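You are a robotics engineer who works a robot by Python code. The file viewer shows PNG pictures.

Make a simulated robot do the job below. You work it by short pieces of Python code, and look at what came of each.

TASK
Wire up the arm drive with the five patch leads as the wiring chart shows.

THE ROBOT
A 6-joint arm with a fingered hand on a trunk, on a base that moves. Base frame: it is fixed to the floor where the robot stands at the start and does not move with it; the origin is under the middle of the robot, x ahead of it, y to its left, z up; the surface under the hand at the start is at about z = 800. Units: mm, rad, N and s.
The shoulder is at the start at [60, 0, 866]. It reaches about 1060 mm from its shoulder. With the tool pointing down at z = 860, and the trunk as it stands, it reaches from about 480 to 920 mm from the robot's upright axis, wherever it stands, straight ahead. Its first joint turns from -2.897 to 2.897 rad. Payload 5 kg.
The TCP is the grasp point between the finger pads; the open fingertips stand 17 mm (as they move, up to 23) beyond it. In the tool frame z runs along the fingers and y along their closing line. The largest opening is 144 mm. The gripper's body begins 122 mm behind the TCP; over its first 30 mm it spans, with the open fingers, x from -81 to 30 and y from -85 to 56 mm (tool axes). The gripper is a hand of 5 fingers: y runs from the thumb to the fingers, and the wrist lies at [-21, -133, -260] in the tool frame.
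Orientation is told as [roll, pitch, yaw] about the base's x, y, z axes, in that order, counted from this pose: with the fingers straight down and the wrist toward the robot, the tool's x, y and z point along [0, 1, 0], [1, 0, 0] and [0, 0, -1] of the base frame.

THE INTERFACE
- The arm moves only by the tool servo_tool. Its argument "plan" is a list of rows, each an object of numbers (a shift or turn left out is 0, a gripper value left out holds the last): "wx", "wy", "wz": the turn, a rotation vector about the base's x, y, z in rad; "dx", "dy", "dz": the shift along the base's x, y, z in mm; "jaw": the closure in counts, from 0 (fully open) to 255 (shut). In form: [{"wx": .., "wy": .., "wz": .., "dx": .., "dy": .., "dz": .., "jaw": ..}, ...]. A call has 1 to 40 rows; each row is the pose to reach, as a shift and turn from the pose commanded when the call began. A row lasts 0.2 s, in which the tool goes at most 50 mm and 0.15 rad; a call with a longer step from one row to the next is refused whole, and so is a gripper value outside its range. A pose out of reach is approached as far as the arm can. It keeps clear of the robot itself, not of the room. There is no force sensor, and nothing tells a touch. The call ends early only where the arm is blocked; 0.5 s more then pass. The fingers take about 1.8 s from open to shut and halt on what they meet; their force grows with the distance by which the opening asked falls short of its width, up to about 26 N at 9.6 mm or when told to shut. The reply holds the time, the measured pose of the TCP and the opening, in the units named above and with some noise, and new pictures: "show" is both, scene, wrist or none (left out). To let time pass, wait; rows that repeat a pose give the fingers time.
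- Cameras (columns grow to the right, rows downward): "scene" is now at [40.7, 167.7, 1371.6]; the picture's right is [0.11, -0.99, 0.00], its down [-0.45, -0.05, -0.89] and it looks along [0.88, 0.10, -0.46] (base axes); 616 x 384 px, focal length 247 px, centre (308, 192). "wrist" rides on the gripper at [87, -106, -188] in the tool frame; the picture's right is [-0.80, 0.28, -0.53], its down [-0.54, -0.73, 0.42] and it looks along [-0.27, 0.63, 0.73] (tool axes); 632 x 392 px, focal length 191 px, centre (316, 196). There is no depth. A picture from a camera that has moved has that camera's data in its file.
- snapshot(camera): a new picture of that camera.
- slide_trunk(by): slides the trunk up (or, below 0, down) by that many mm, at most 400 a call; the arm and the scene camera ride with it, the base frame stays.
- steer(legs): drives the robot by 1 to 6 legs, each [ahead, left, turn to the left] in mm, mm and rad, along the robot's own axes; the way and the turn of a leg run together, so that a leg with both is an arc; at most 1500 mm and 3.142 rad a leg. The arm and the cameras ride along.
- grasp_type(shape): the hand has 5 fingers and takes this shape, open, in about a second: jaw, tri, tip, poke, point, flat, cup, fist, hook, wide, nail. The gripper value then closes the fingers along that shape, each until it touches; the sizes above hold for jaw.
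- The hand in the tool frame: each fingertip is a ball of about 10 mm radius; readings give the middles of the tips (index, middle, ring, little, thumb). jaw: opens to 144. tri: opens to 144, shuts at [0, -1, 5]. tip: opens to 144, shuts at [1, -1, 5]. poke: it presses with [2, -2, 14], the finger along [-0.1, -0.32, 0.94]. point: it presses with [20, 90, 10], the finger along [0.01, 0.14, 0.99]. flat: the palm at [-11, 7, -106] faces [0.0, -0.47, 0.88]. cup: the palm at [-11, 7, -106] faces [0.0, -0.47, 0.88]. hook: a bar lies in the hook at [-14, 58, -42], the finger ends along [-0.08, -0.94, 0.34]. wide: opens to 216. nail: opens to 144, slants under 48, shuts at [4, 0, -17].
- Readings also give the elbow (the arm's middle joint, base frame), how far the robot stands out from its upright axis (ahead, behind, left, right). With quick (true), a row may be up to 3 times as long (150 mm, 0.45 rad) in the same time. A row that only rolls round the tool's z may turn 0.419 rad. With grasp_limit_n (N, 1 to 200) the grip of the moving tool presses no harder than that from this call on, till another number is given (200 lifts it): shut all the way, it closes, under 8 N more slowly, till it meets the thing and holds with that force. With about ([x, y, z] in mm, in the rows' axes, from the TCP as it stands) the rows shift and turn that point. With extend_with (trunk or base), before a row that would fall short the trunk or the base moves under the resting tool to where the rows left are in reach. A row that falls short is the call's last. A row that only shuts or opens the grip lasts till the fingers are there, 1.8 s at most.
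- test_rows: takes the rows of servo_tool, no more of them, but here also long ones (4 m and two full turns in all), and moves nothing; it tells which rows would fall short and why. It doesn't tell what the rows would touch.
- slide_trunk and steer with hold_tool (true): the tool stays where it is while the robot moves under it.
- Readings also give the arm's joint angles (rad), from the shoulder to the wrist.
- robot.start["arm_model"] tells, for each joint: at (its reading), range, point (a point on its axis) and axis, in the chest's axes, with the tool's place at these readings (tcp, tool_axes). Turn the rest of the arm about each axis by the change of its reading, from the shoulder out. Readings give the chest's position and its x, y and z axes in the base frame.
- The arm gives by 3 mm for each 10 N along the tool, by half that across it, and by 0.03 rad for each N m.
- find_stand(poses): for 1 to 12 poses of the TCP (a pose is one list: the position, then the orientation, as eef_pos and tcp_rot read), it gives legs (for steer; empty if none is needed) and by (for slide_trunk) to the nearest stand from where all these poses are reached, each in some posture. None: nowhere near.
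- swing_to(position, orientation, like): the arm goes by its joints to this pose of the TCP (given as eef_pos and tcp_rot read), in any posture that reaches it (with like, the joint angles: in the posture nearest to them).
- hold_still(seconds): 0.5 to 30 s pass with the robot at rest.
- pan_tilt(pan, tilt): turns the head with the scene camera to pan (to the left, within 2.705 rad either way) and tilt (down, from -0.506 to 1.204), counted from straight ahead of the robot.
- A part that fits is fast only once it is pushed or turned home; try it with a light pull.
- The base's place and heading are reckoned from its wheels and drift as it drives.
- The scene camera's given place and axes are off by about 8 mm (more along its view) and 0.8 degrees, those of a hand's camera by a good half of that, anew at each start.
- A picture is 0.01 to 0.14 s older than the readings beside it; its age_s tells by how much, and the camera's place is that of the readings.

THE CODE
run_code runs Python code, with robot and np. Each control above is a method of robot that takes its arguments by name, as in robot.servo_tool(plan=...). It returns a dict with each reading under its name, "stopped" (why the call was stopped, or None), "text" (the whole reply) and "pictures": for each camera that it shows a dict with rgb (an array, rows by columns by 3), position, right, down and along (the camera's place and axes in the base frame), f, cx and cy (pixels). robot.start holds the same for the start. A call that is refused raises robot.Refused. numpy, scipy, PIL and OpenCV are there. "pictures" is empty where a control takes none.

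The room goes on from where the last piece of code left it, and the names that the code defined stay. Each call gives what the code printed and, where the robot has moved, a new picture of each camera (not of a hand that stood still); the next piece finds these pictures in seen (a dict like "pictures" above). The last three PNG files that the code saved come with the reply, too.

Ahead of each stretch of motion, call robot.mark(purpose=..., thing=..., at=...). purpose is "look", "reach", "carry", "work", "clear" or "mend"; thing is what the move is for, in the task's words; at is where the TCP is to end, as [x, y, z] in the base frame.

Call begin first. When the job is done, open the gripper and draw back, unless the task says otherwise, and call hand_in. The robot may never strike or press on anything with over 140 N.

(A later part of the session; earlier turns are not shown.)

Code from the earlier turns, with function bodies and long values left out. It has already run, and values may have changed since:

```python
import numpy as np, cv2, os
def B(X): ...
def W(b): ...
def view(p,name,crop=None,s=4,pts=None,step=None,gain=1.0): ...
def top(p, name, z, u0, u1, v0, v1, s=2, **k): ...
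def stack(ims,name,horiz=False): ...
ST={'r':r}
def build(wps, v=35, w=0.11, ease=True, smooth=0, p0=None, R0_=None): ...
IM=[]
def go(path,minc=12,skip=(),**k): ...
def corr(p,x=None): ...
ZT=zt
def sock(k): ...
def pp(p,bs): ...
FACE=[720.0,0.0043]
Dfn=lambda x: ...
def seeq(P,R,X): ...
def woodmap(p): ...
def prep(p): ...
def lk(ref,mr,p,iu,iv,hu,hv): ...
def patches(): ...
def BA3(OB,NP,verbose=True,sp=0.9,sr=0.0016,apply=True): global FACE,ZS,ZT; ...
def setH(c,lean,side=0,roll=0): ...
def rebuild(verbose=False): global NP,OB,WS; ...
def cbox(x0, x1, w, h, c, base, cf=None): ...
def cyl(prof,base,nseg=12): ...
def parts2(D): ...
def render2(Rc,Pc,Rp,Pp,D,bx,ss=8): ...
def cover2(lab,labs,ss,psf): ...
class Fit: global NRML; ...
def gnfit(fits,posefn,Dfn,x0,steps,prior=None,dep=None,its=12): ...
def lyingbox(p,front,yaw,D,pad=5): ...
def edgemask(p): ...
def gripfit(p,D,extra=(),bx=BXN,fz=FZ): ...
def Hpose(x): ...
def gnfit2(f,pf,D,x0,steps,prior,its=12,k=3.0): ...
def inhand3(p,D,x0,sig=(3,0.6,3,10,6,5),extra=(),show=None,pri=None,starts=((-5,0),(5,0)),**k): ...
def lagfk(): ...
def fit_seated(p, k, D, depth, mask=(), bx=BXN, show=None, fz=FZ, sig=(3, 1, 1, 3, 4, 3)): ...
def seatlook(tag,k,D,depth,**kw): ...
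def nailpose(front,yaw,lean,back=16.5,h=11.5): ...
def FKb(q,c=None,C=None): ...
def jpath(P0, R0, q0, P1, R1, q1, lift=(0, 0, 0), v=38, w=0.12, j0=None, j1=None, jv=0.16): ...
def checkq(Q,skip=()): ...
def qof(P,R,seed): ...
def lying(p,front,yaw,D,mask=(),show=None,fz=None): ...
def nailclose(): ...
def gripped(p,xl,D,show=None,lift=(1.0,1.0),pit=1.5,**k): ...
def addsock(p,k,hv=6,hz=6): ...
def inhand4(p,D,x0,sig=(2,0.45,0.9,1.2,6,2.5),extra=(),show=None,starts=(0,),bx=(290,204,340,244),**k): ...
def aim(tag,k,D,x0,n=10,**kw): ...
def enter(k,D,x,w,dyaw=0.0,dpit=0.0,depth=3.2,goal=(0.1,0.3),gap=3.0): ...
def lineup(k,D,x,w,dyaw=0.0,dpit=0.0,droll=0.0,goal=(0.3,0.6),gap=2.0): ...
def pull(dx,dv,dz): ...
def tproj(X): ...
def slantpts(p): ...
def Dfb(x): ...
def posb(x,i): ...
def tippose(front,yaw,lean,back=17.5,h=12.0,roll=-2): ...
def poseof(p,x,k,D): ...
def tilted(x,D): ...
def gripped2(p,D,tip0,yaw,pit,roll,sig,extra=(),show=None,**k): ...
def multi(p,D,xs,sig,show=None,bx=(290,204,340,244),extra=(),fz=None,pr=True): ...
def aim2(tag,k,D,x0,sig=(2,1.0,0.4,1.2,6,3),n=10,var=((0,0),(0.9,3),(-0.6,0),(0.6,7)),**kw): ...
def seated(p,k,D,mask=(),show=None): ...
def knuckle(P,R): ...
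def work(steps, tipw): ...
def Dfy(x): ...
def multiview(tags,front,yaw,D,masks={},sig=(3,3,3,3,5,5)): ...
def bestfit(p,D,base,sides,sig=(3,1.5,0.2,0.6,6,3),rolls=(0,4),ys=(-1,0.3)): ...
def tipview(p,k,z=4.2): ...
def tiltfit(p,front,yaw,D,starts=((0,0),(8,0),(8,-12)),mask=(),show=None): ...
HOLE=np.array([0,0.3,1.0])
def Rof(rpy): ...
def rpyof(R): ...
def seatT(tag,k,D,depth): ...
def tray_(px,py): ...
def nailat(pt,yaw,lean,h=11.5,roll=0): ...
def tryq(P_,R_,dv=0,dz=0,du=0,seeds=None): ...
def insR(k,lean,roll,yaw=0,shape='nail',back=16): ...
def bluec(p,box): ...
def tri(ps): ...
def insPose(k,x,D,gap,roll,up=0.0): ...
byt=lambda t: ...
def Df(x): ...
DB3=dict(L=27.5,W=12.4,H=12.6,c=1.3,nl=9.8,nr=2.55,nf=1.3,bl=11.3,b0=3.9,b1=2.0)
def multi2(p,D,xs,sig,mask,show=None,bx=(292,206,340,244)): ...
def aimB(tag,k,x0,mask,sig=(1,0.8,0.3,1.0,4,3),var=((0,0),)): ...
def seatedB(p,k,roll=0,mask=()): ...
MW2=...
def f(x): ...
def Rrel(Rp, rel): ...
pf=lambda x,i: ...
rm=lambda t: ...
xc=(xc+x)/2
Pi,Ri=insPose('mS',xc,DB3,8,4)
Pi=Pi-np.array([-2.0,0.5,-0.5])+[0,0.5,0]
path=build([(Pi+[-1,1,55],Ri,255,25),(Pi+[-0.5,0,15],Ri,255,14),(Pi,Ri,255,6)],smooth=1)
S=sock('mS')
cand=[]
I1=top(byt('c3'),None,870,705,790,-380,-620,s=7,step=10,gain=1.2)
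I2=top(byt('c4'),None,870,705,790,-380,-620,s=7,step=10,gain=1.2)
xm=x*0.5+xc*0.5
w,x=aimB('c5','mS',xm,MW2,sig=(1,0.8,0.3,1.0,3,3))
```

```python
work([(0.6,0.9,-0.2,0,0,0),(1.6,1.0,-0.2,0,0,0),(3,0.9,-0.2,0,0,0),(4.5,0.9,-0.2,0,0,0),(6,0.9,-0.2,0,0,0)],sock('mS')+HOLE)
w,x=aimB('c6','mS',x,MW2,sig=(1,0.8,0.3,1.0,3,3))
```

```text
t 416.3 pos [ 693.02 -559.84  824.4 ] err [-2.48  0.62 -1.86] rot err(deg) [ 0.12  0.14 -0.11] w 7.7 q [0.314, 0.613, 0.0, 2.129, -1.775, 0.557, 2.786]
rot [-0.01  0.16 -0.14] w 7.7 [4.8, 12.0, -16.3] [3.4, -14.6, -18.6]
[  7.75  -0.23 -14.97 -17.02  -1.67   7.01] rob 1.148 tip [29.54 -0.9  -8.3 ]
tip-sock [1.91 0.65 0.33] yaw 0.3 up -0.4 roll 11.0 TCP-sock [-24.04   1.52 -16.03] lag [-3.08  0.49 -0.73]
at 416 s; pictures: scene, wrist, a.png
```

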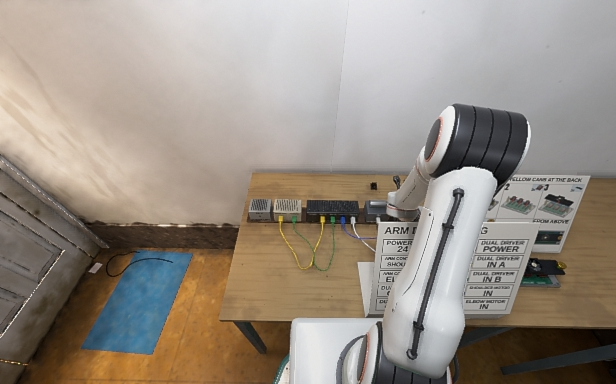

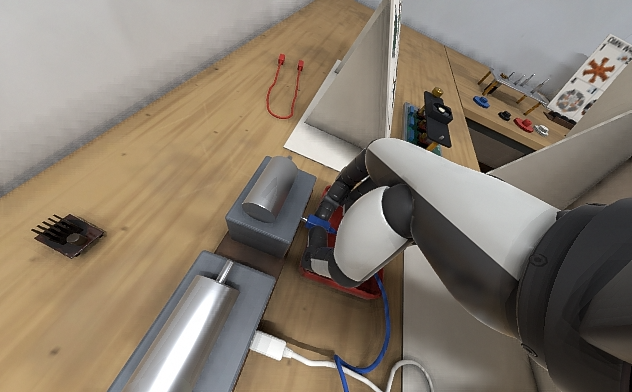

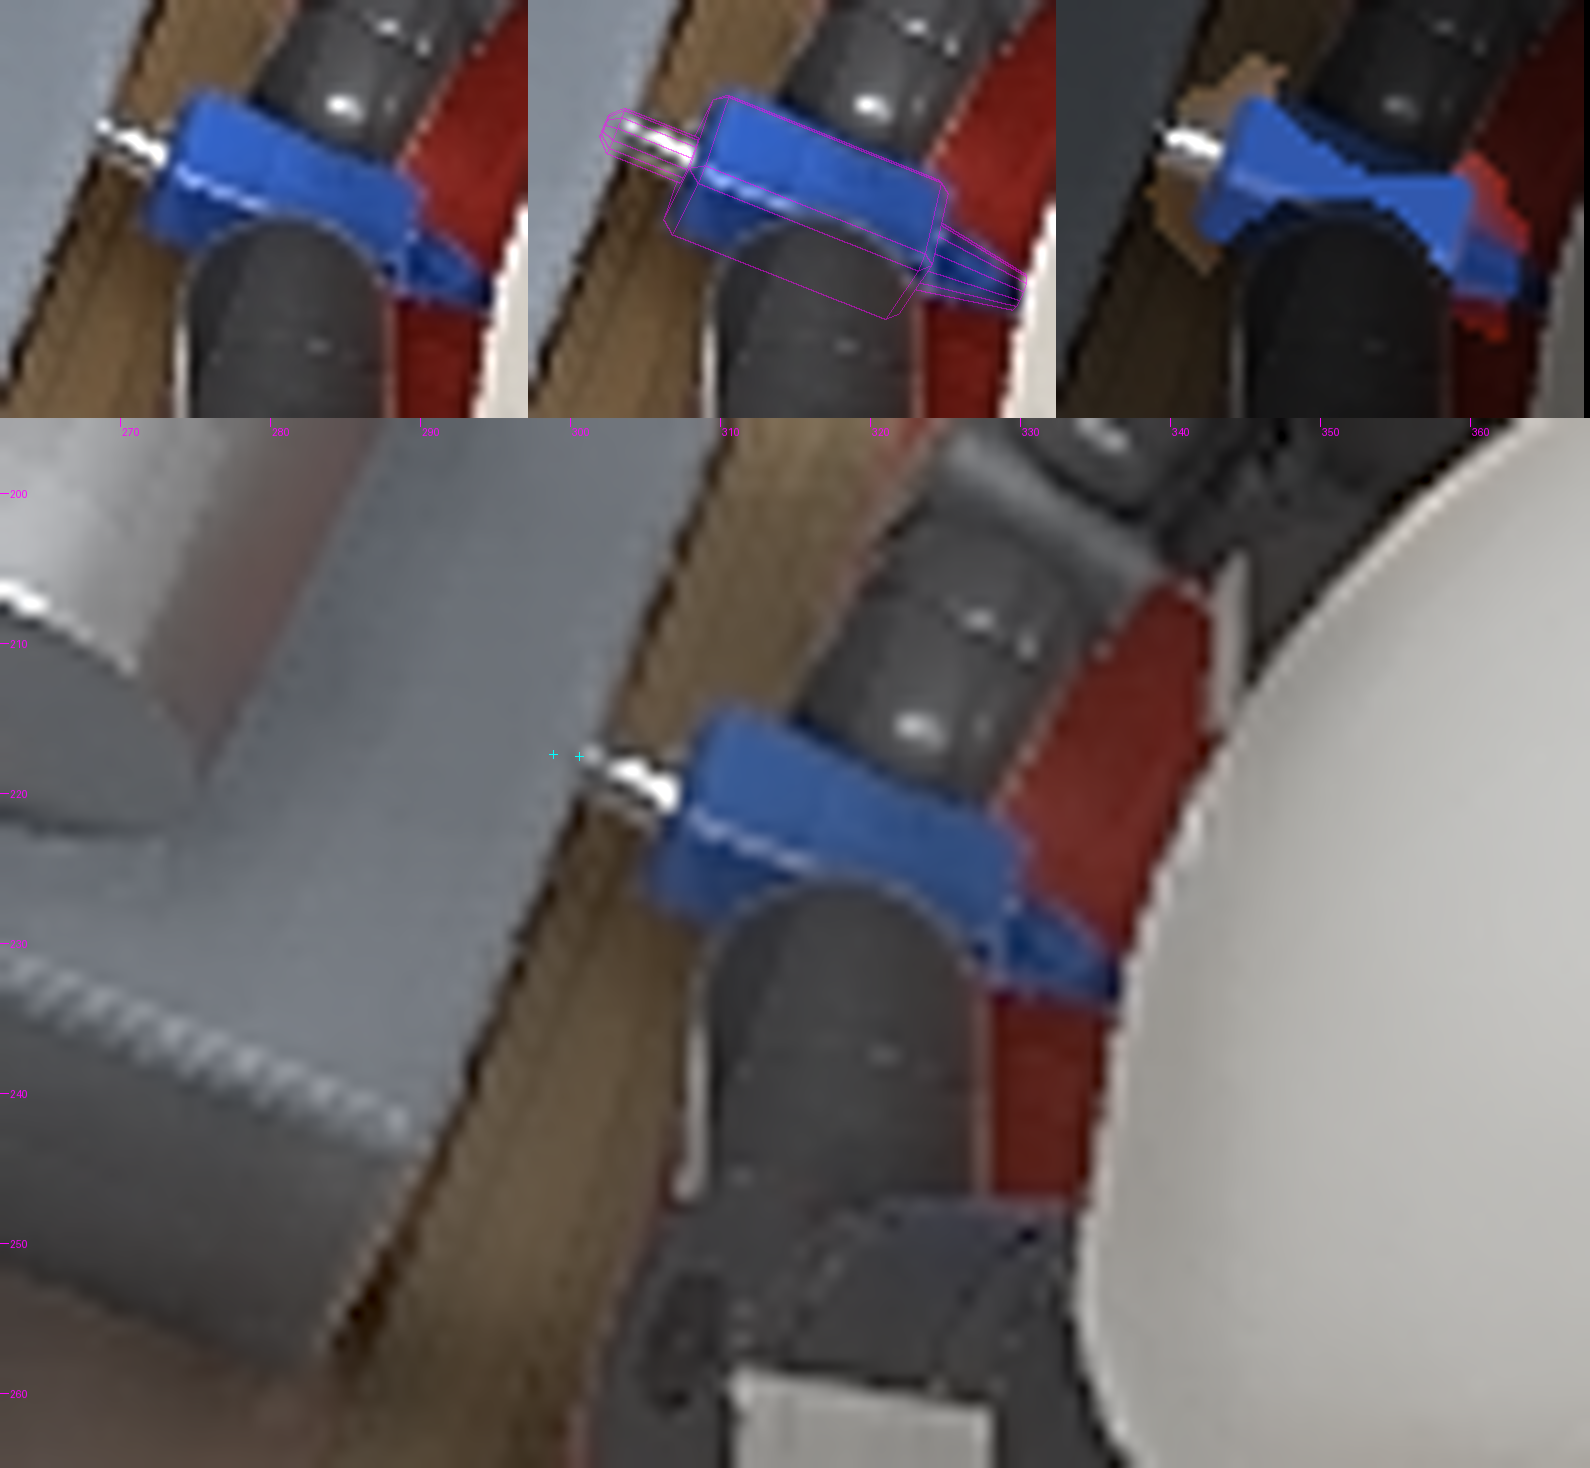

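```python
work([(1.2,0,0.5,0,0,0),(2.5,0,0.9,0,0,0),(3.8,0,1.0,0,0,0),(5,0,1.0,0,0,0)],sock('mS')+HOLE)
w,x=aimB('c7','mS',x,MW2,sig=(1,0.8,0.3,1.0,3,3))
```

```text
t 417.2 pos [ 694.36 -559.91  824.9 ] err [-6.14  0.55 -2.36] rot err(deg) [ 0.    0.14 -0.28] w 7.6 q [0.312, 0.616, 0.0, 2.121, -1.759, 0.559, 2.772]
rot [-0.02  0.18 -0.23] w 7.6 [4.8, 12.0, -16.3] [3.4, -14.6, -18.6]
[  7.37  -0.28 -14.98 -17.15  -1.35   7.06] rob 1.065 tip [29.15 -0.82 -8.26]
tip-sock [4.34 0.42 0.7 ] yaw -0.1 up -0.6 roll 11.1 TCP-sock [-21.26   1.39 -15.5 ] lag [-5.29  0.35 -1.22]
at 417 s; pictures: scene, wrist, a.png
```

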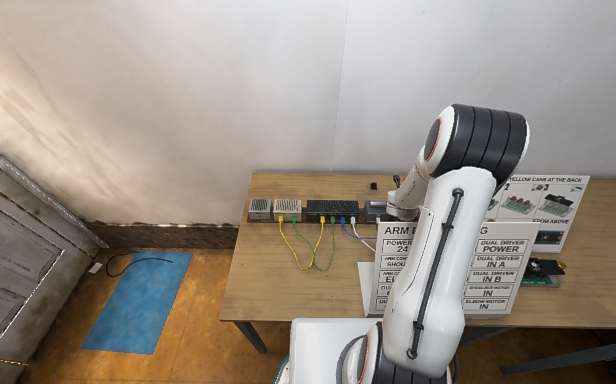

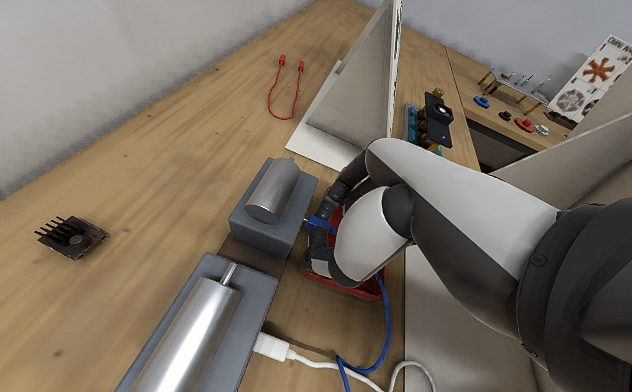

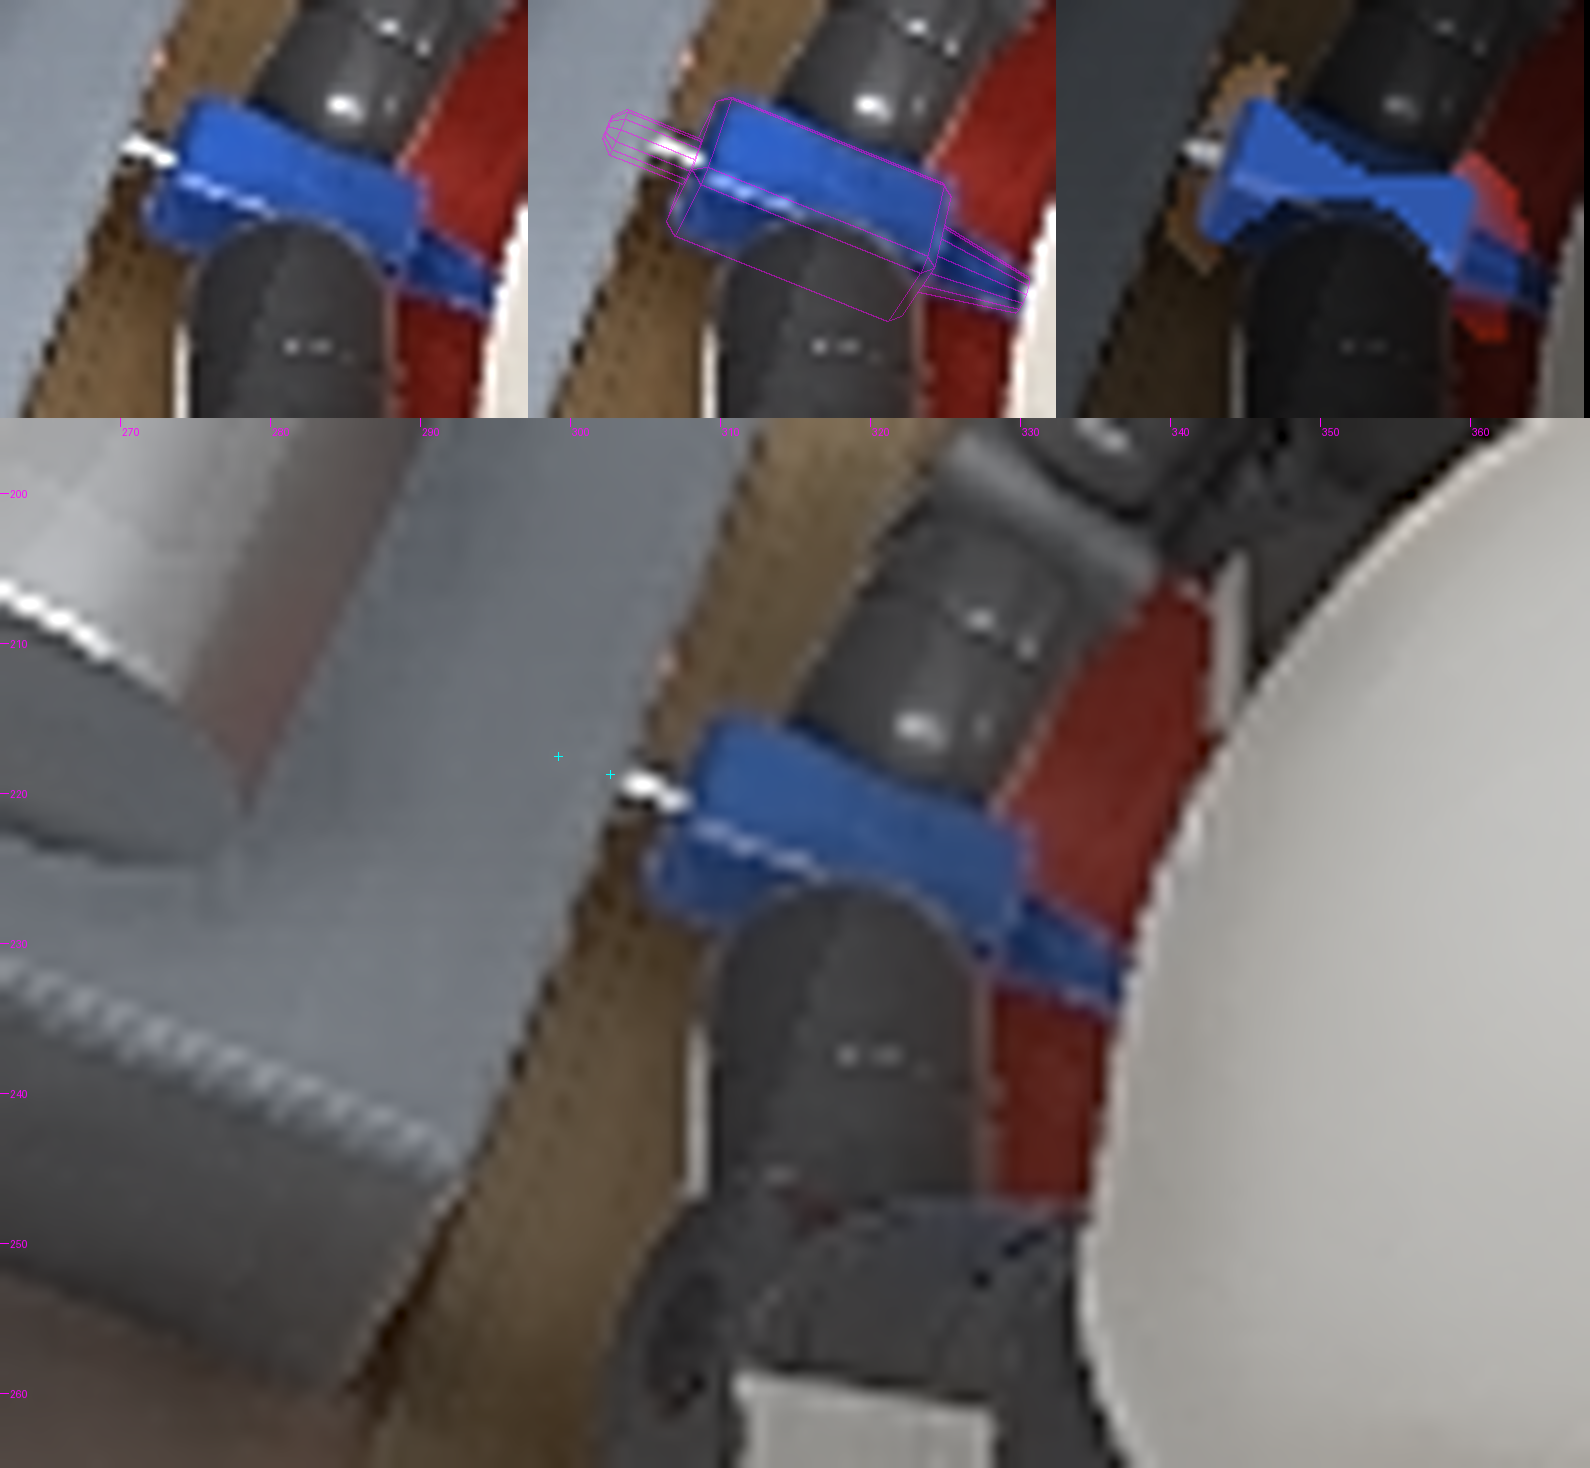

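```python
work([(1.3,0.3,0.3,0,0,0),(2.6,0.6,0.5,0,0,0),(3.8,0.7,0.6,0,0,0),(5,0.7,0.6,0,0,0)],sock('mS')+HOLE)
w,x=aimB('c8','mS',x,MW2,sig=(1,0.8,0.3,1.0,3,3))
```

```text
t 418.4 pos [ 699.52 -559.42  826.8 ] err [-5.97  0.35 -1.06] rot err(deg) [ 0.06 -0.03 -0.24] w 6.8 q [0.307, 0.62, 0.0, 2.105, -1.735, 0.56, 2.749]
rot [ 0.04  0.08 -0.27] w 6.8 [5.3, 13.1, -16.4] [3.1, -14.6, -17.7]
[  7.31  -0.47 -14.94 -17.38  -1.76   9.36] rob 0.740 tip [29.06 -1.17 -8.14]
tip-sock [9.44 1.15 1.37] yaw 0.3 up -0.7 roll 13.4 TCP-sock [-16.08   1.79 -14.76] lag [-5.12  0.06 -1.08]
at 418 s; pictures: scene, wrist, a.png
```

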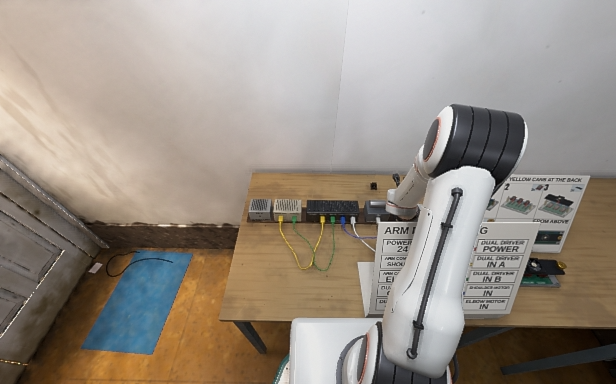

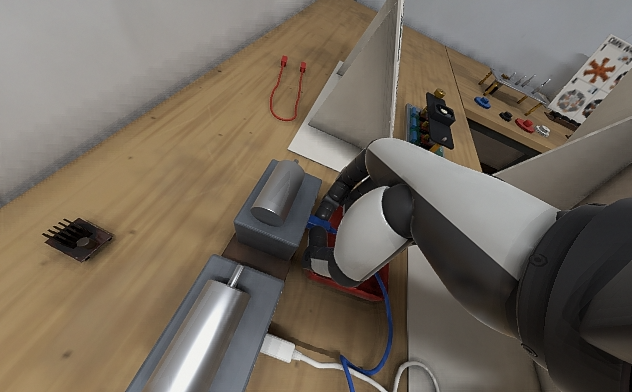

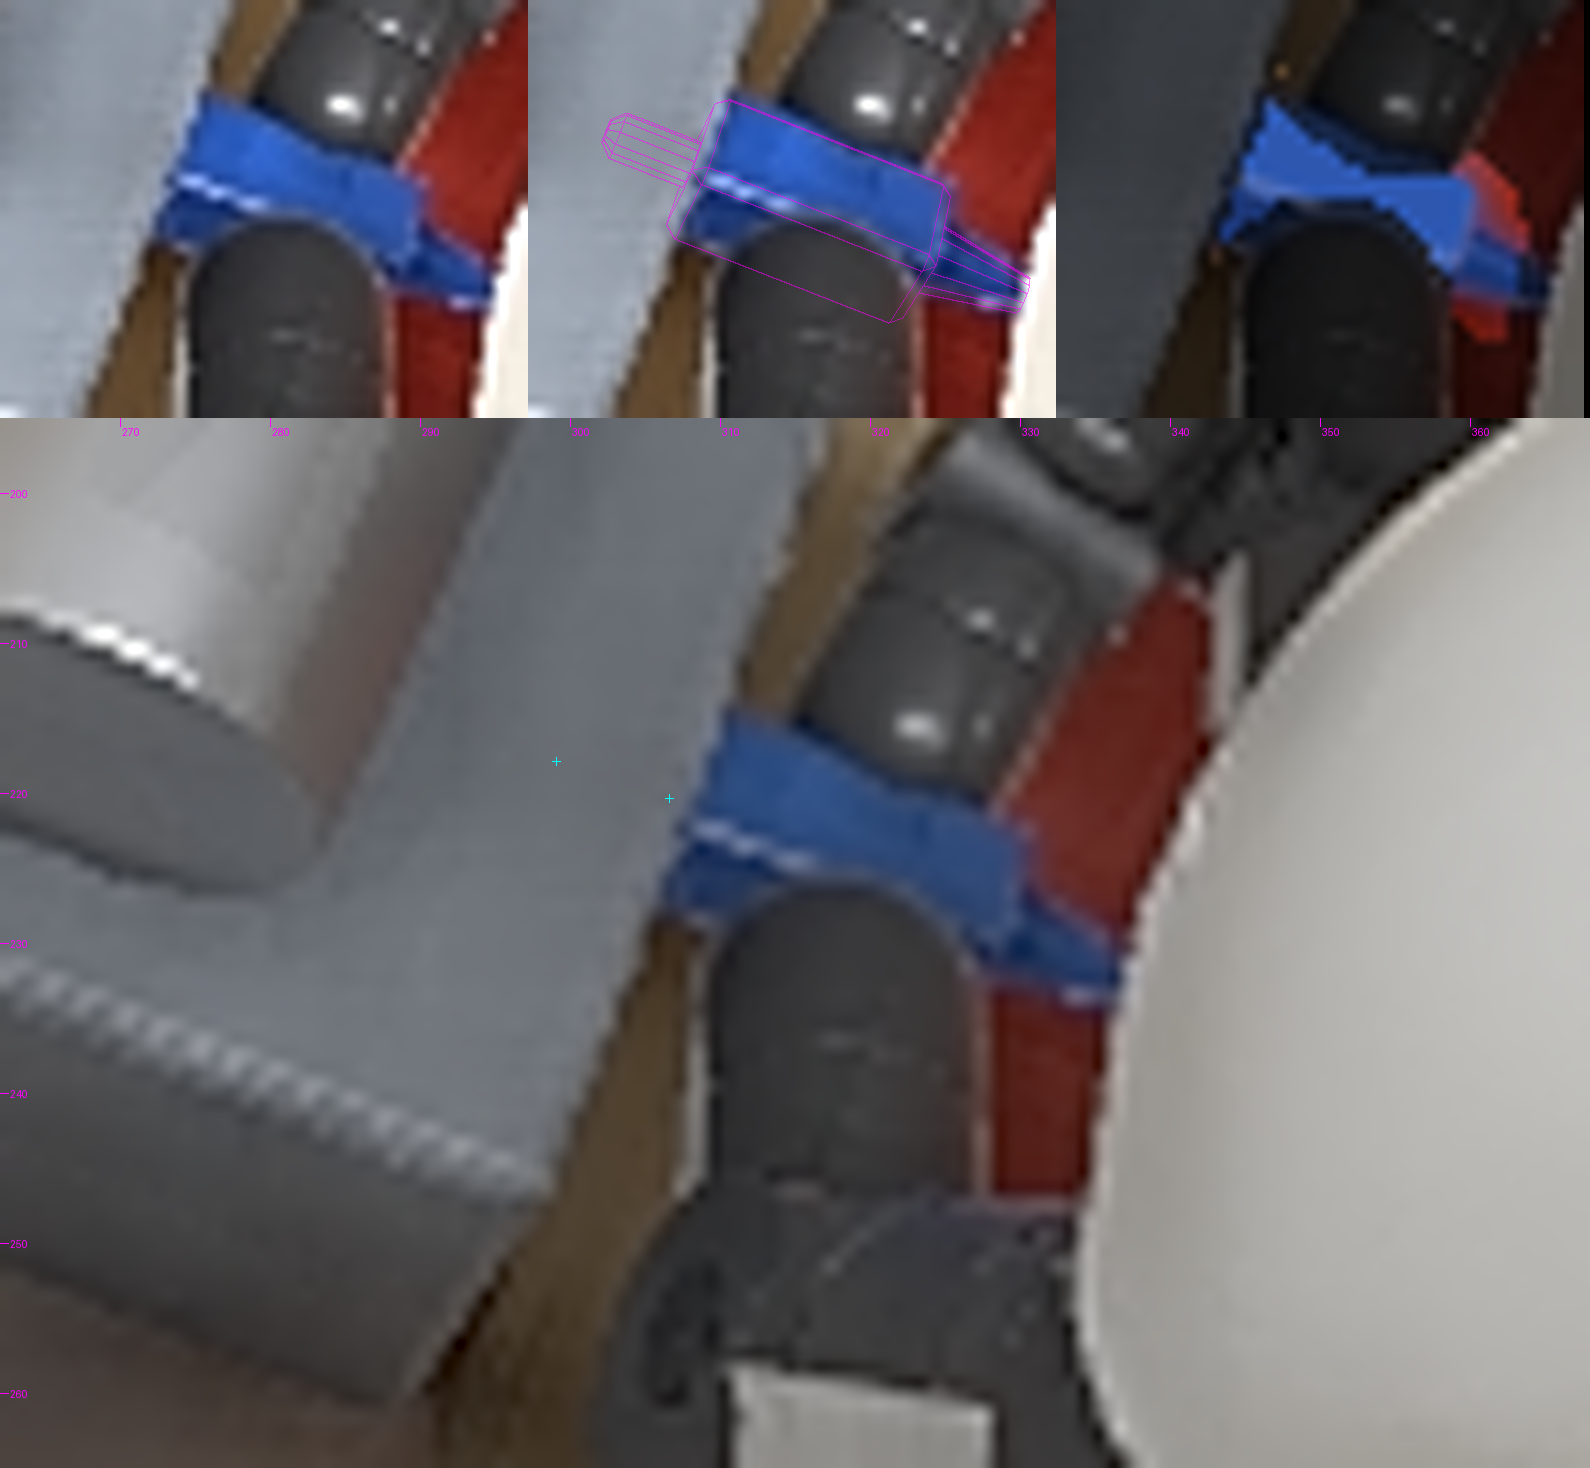

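```python
work([(1.1,0,0,0,0,0),(2.2,0,0,0,0,0),(3.2,0,0,0,0,0)],sock('mS')+HOLE)
w,x=aimB('c9','mS',x,MW2,sig=(1,0.8,0.3,1.0,3,3))
```

```text
t 419.1 pos [ 699.1  -560.55  827.  ] err [-9.6  -0.78 -0.86] rot err(deg) [ 0.12  0.2  -0.39] w 6.8 q [0.307, 0.623, 0.0, 2.101, -1.731, 0.56, 2.745]
rot [ 0.06  0.11 -0.3 ] w 6.8 [5.3, 13.1, -16.4] [2.8, -15.3, -18.6]
[  6.92  -0.39 -14.98 -17.45  -1.97  11.22] rob 0.761 tip [28.65 -1.17 -8.15]
tip-sock [9.89 1.12 0.77] yaw 0.5 up -0.8 roll 15.3 TCP-sock [-15.25   1.76 -15.24] lag [-7.49  0.03 -1.56]
at 419 s; pictures: scene, wrist, a.png
```

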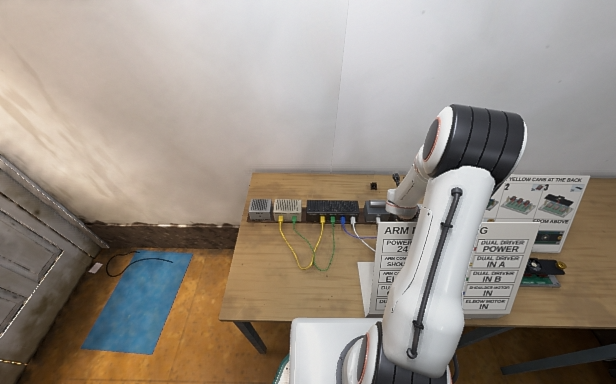

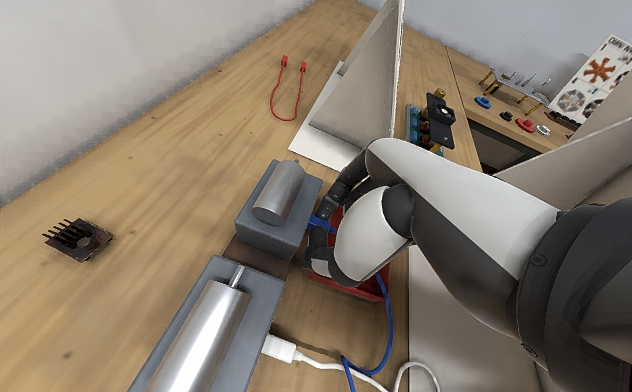

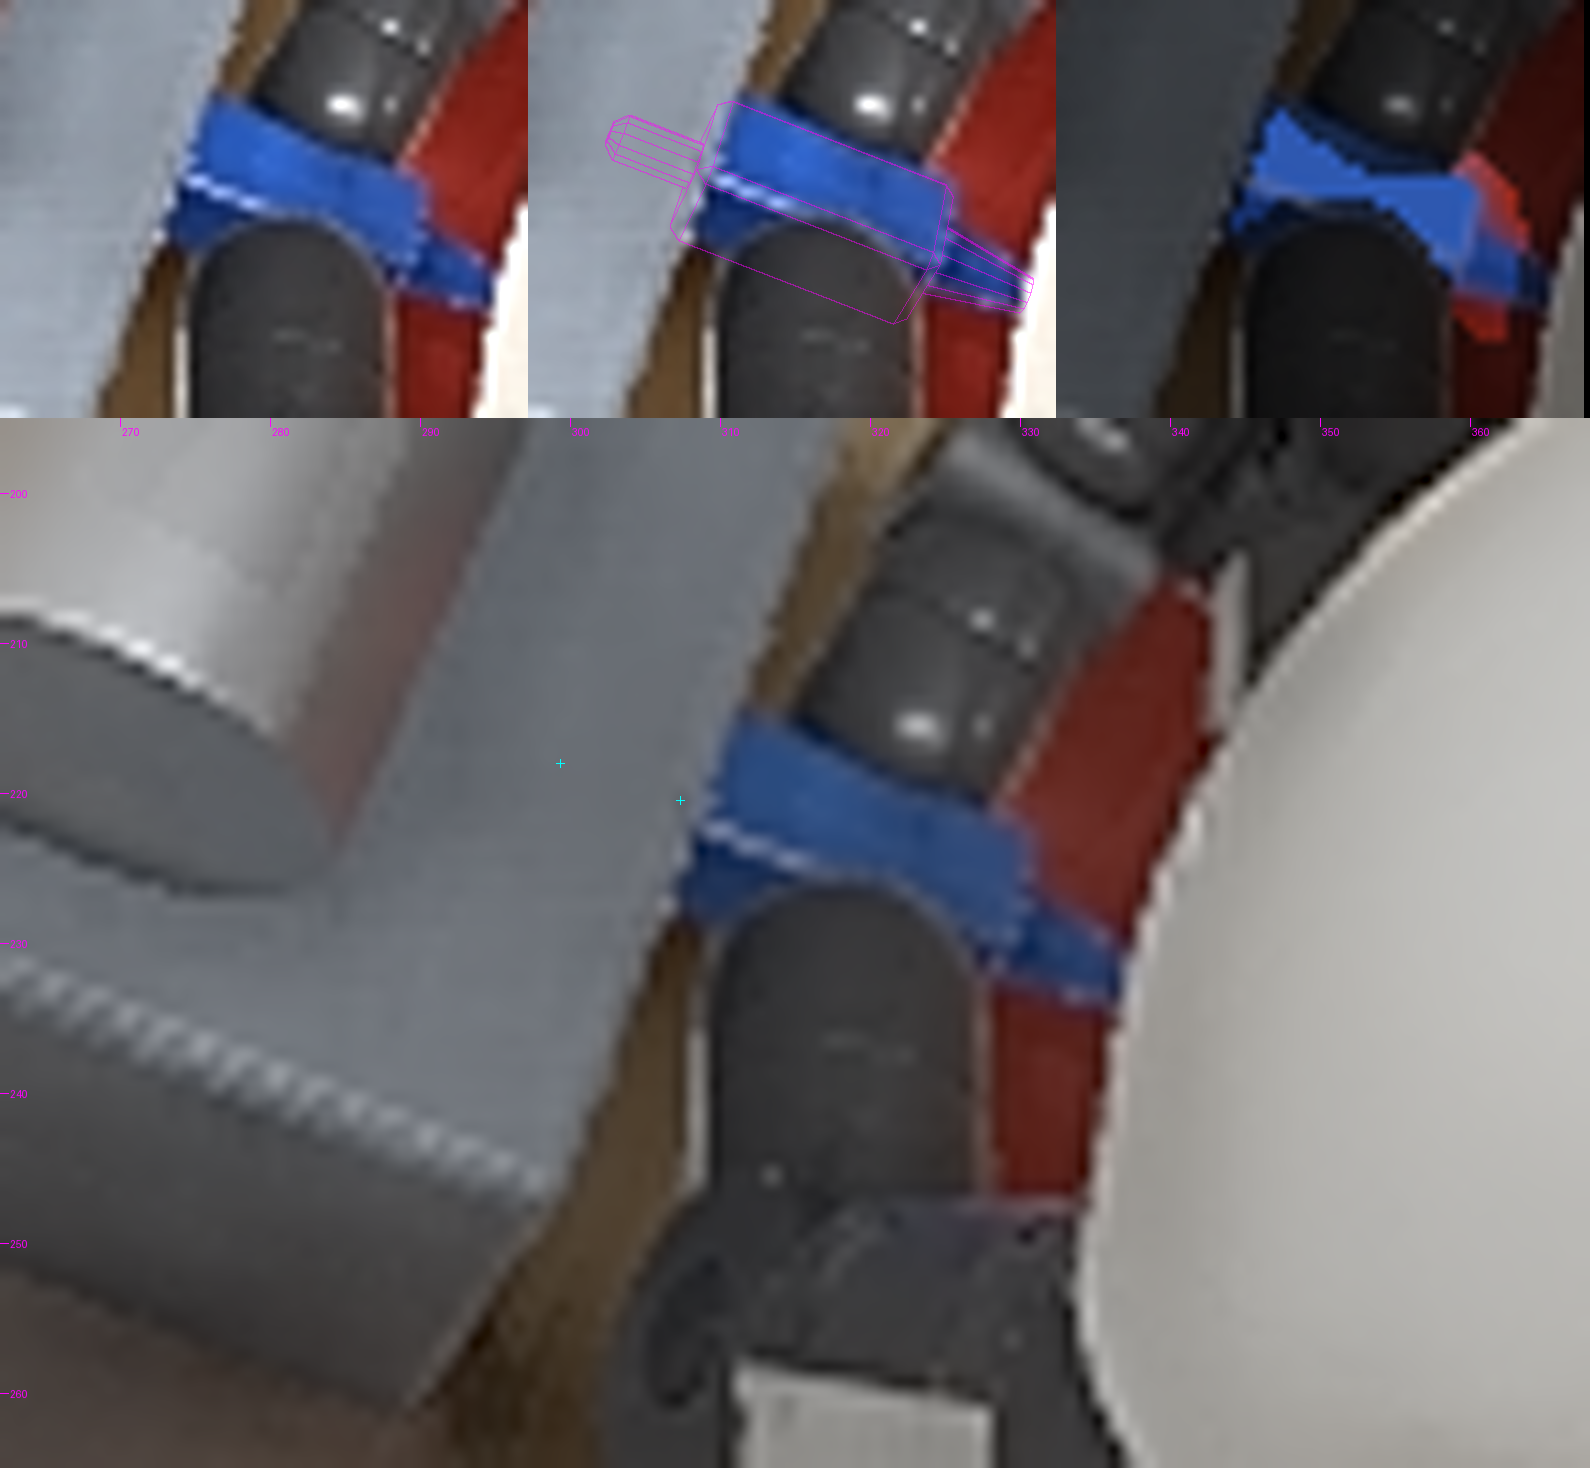

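```python
pull(-9.4,-0.5,-1.0)
w,x=aimB('c10','mS',x+[0.8,0,0,0,0,0],MW2,sig=(1,0.8,0.3,1.0,3,3))
```

```text
t 420.1 pos [ 699.52 -559.84  826.8 ] err [ 0.23  0.42 -0.06] rot err(deg) [ 0.06 -0.03  0.11] w 6.1 q [0.311, 0.62, 0.0, 2.112, -1.754, 0.557, 2.765]
rot [-0.05  0.04 -0.  ] w 6.1 [5.3, 13.1, -16.4] [3.2, -14.5, -17.6]
[  8.57  -0.59 -14.87 -17.36   0.04   9.54] rob 0.739 tip [30.33 -0.57 -8.07]
tip-sock [10.14  0.7   0.73] yaw -1.2 up -0.8 roll 13.5 TCP-sock [-16.6    1.84 -15.67] lag [ 0.57  0.61 -1.  ]
at 420 s; pictures: scene, wrist, a.png
```

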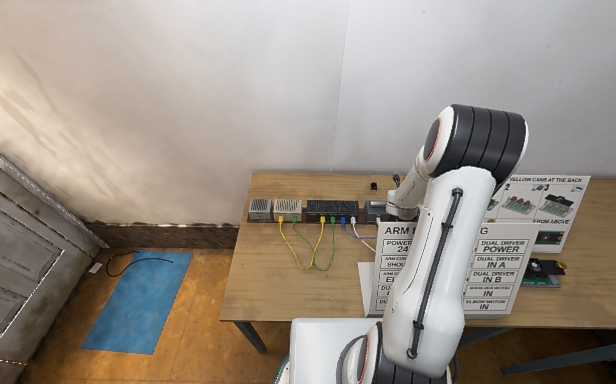

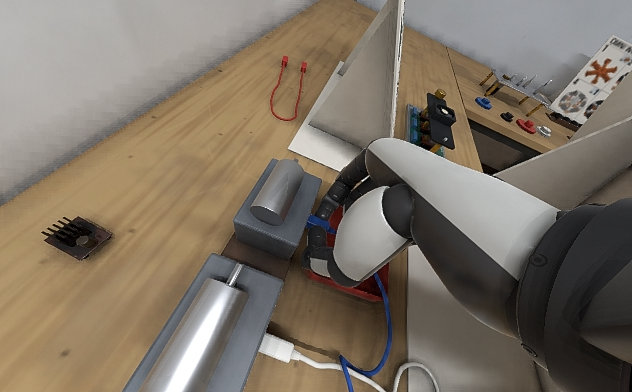

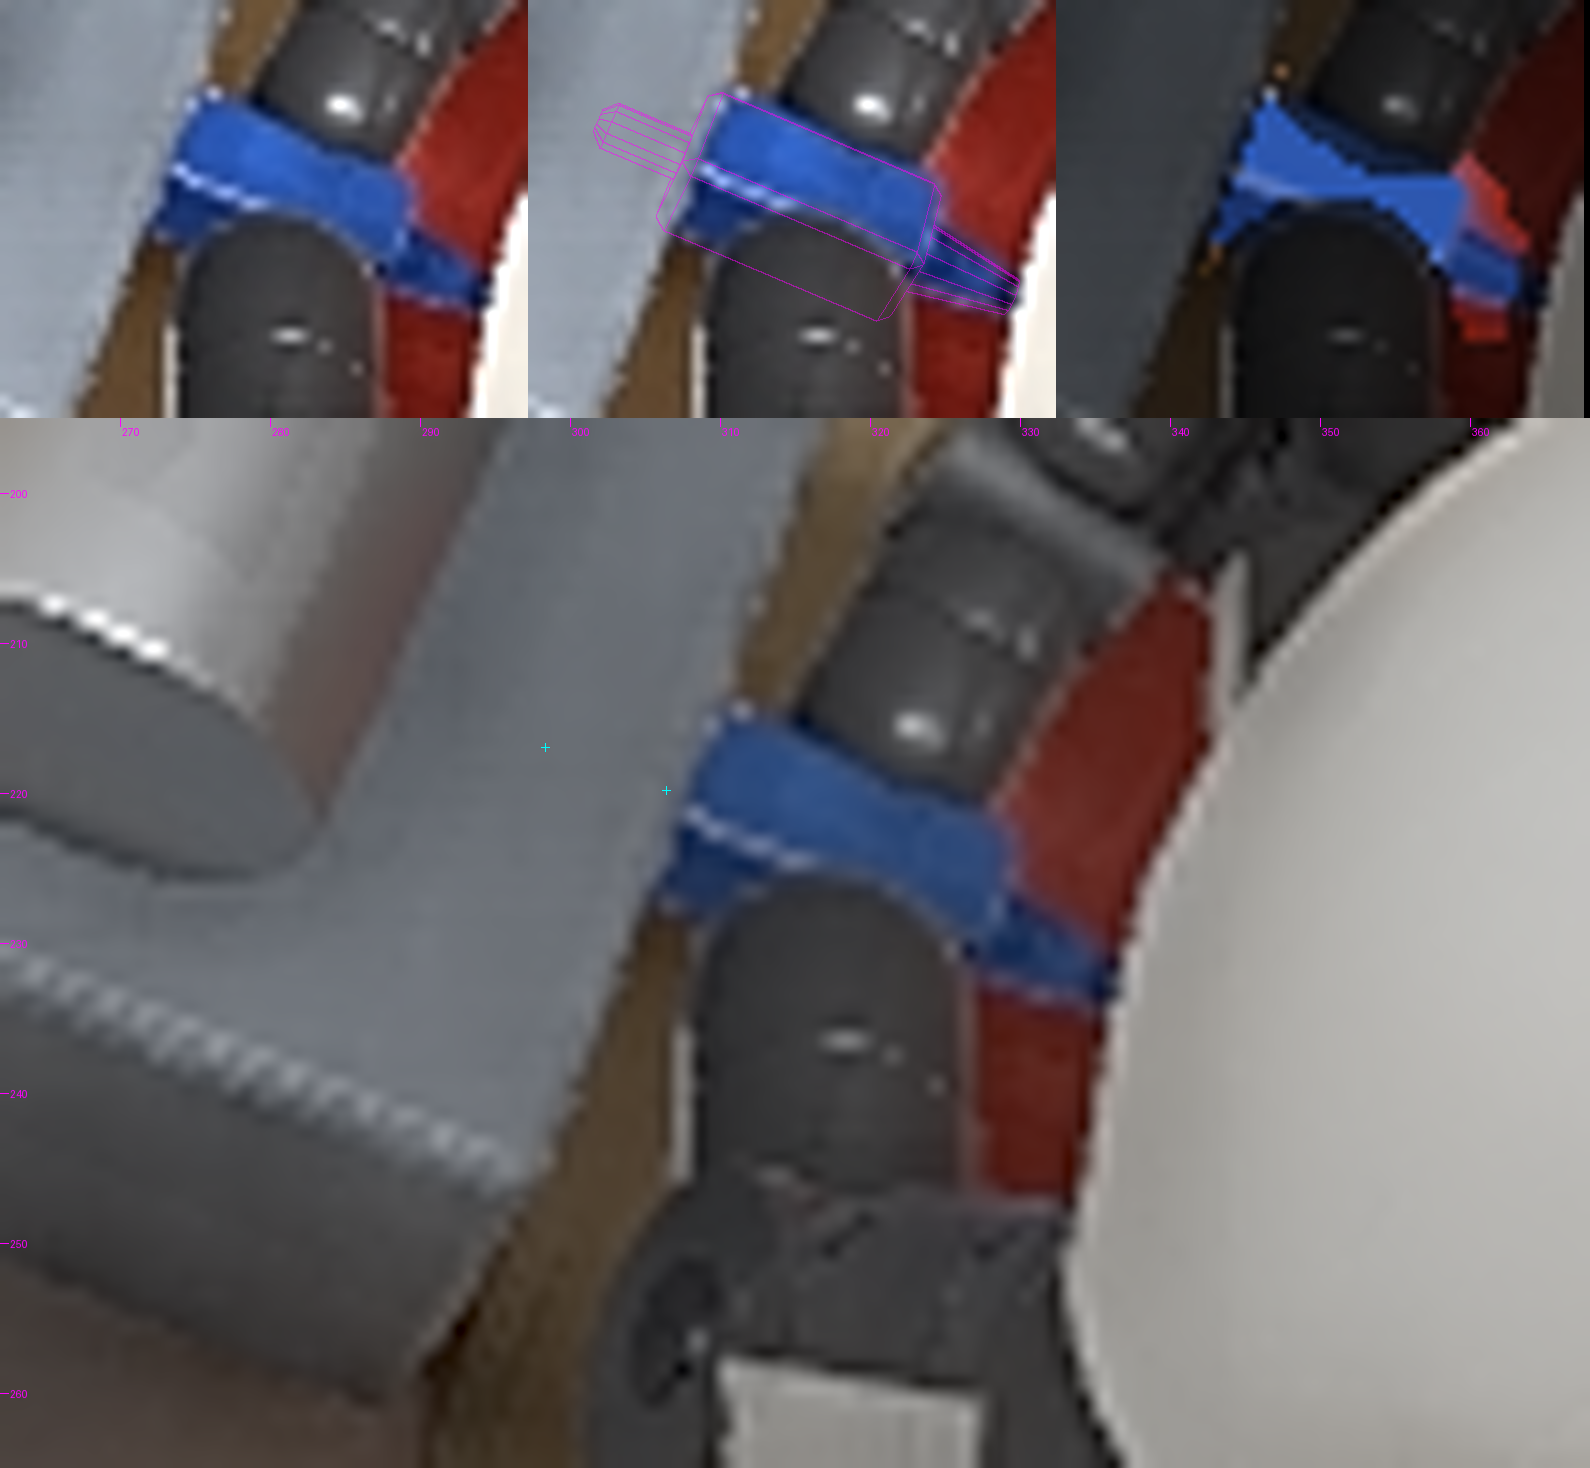

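```python
I1=top(byt('c3'),None,ZT+2,740,1030,-560,-1060,s=3.6,step=20,gain=1.1);I2=top(byt('c10'),None,ZT+2,740,1030,-560,-1060,s=3.6,step=20,gain=1.1)
I1.save('a.png');I2.save('b.png')
view(byt('c10'),'c.png',(255,45,335,135),14,gain=1.1)
```

```text
at 420 s; pictures: a.png, b.png, c.png
```

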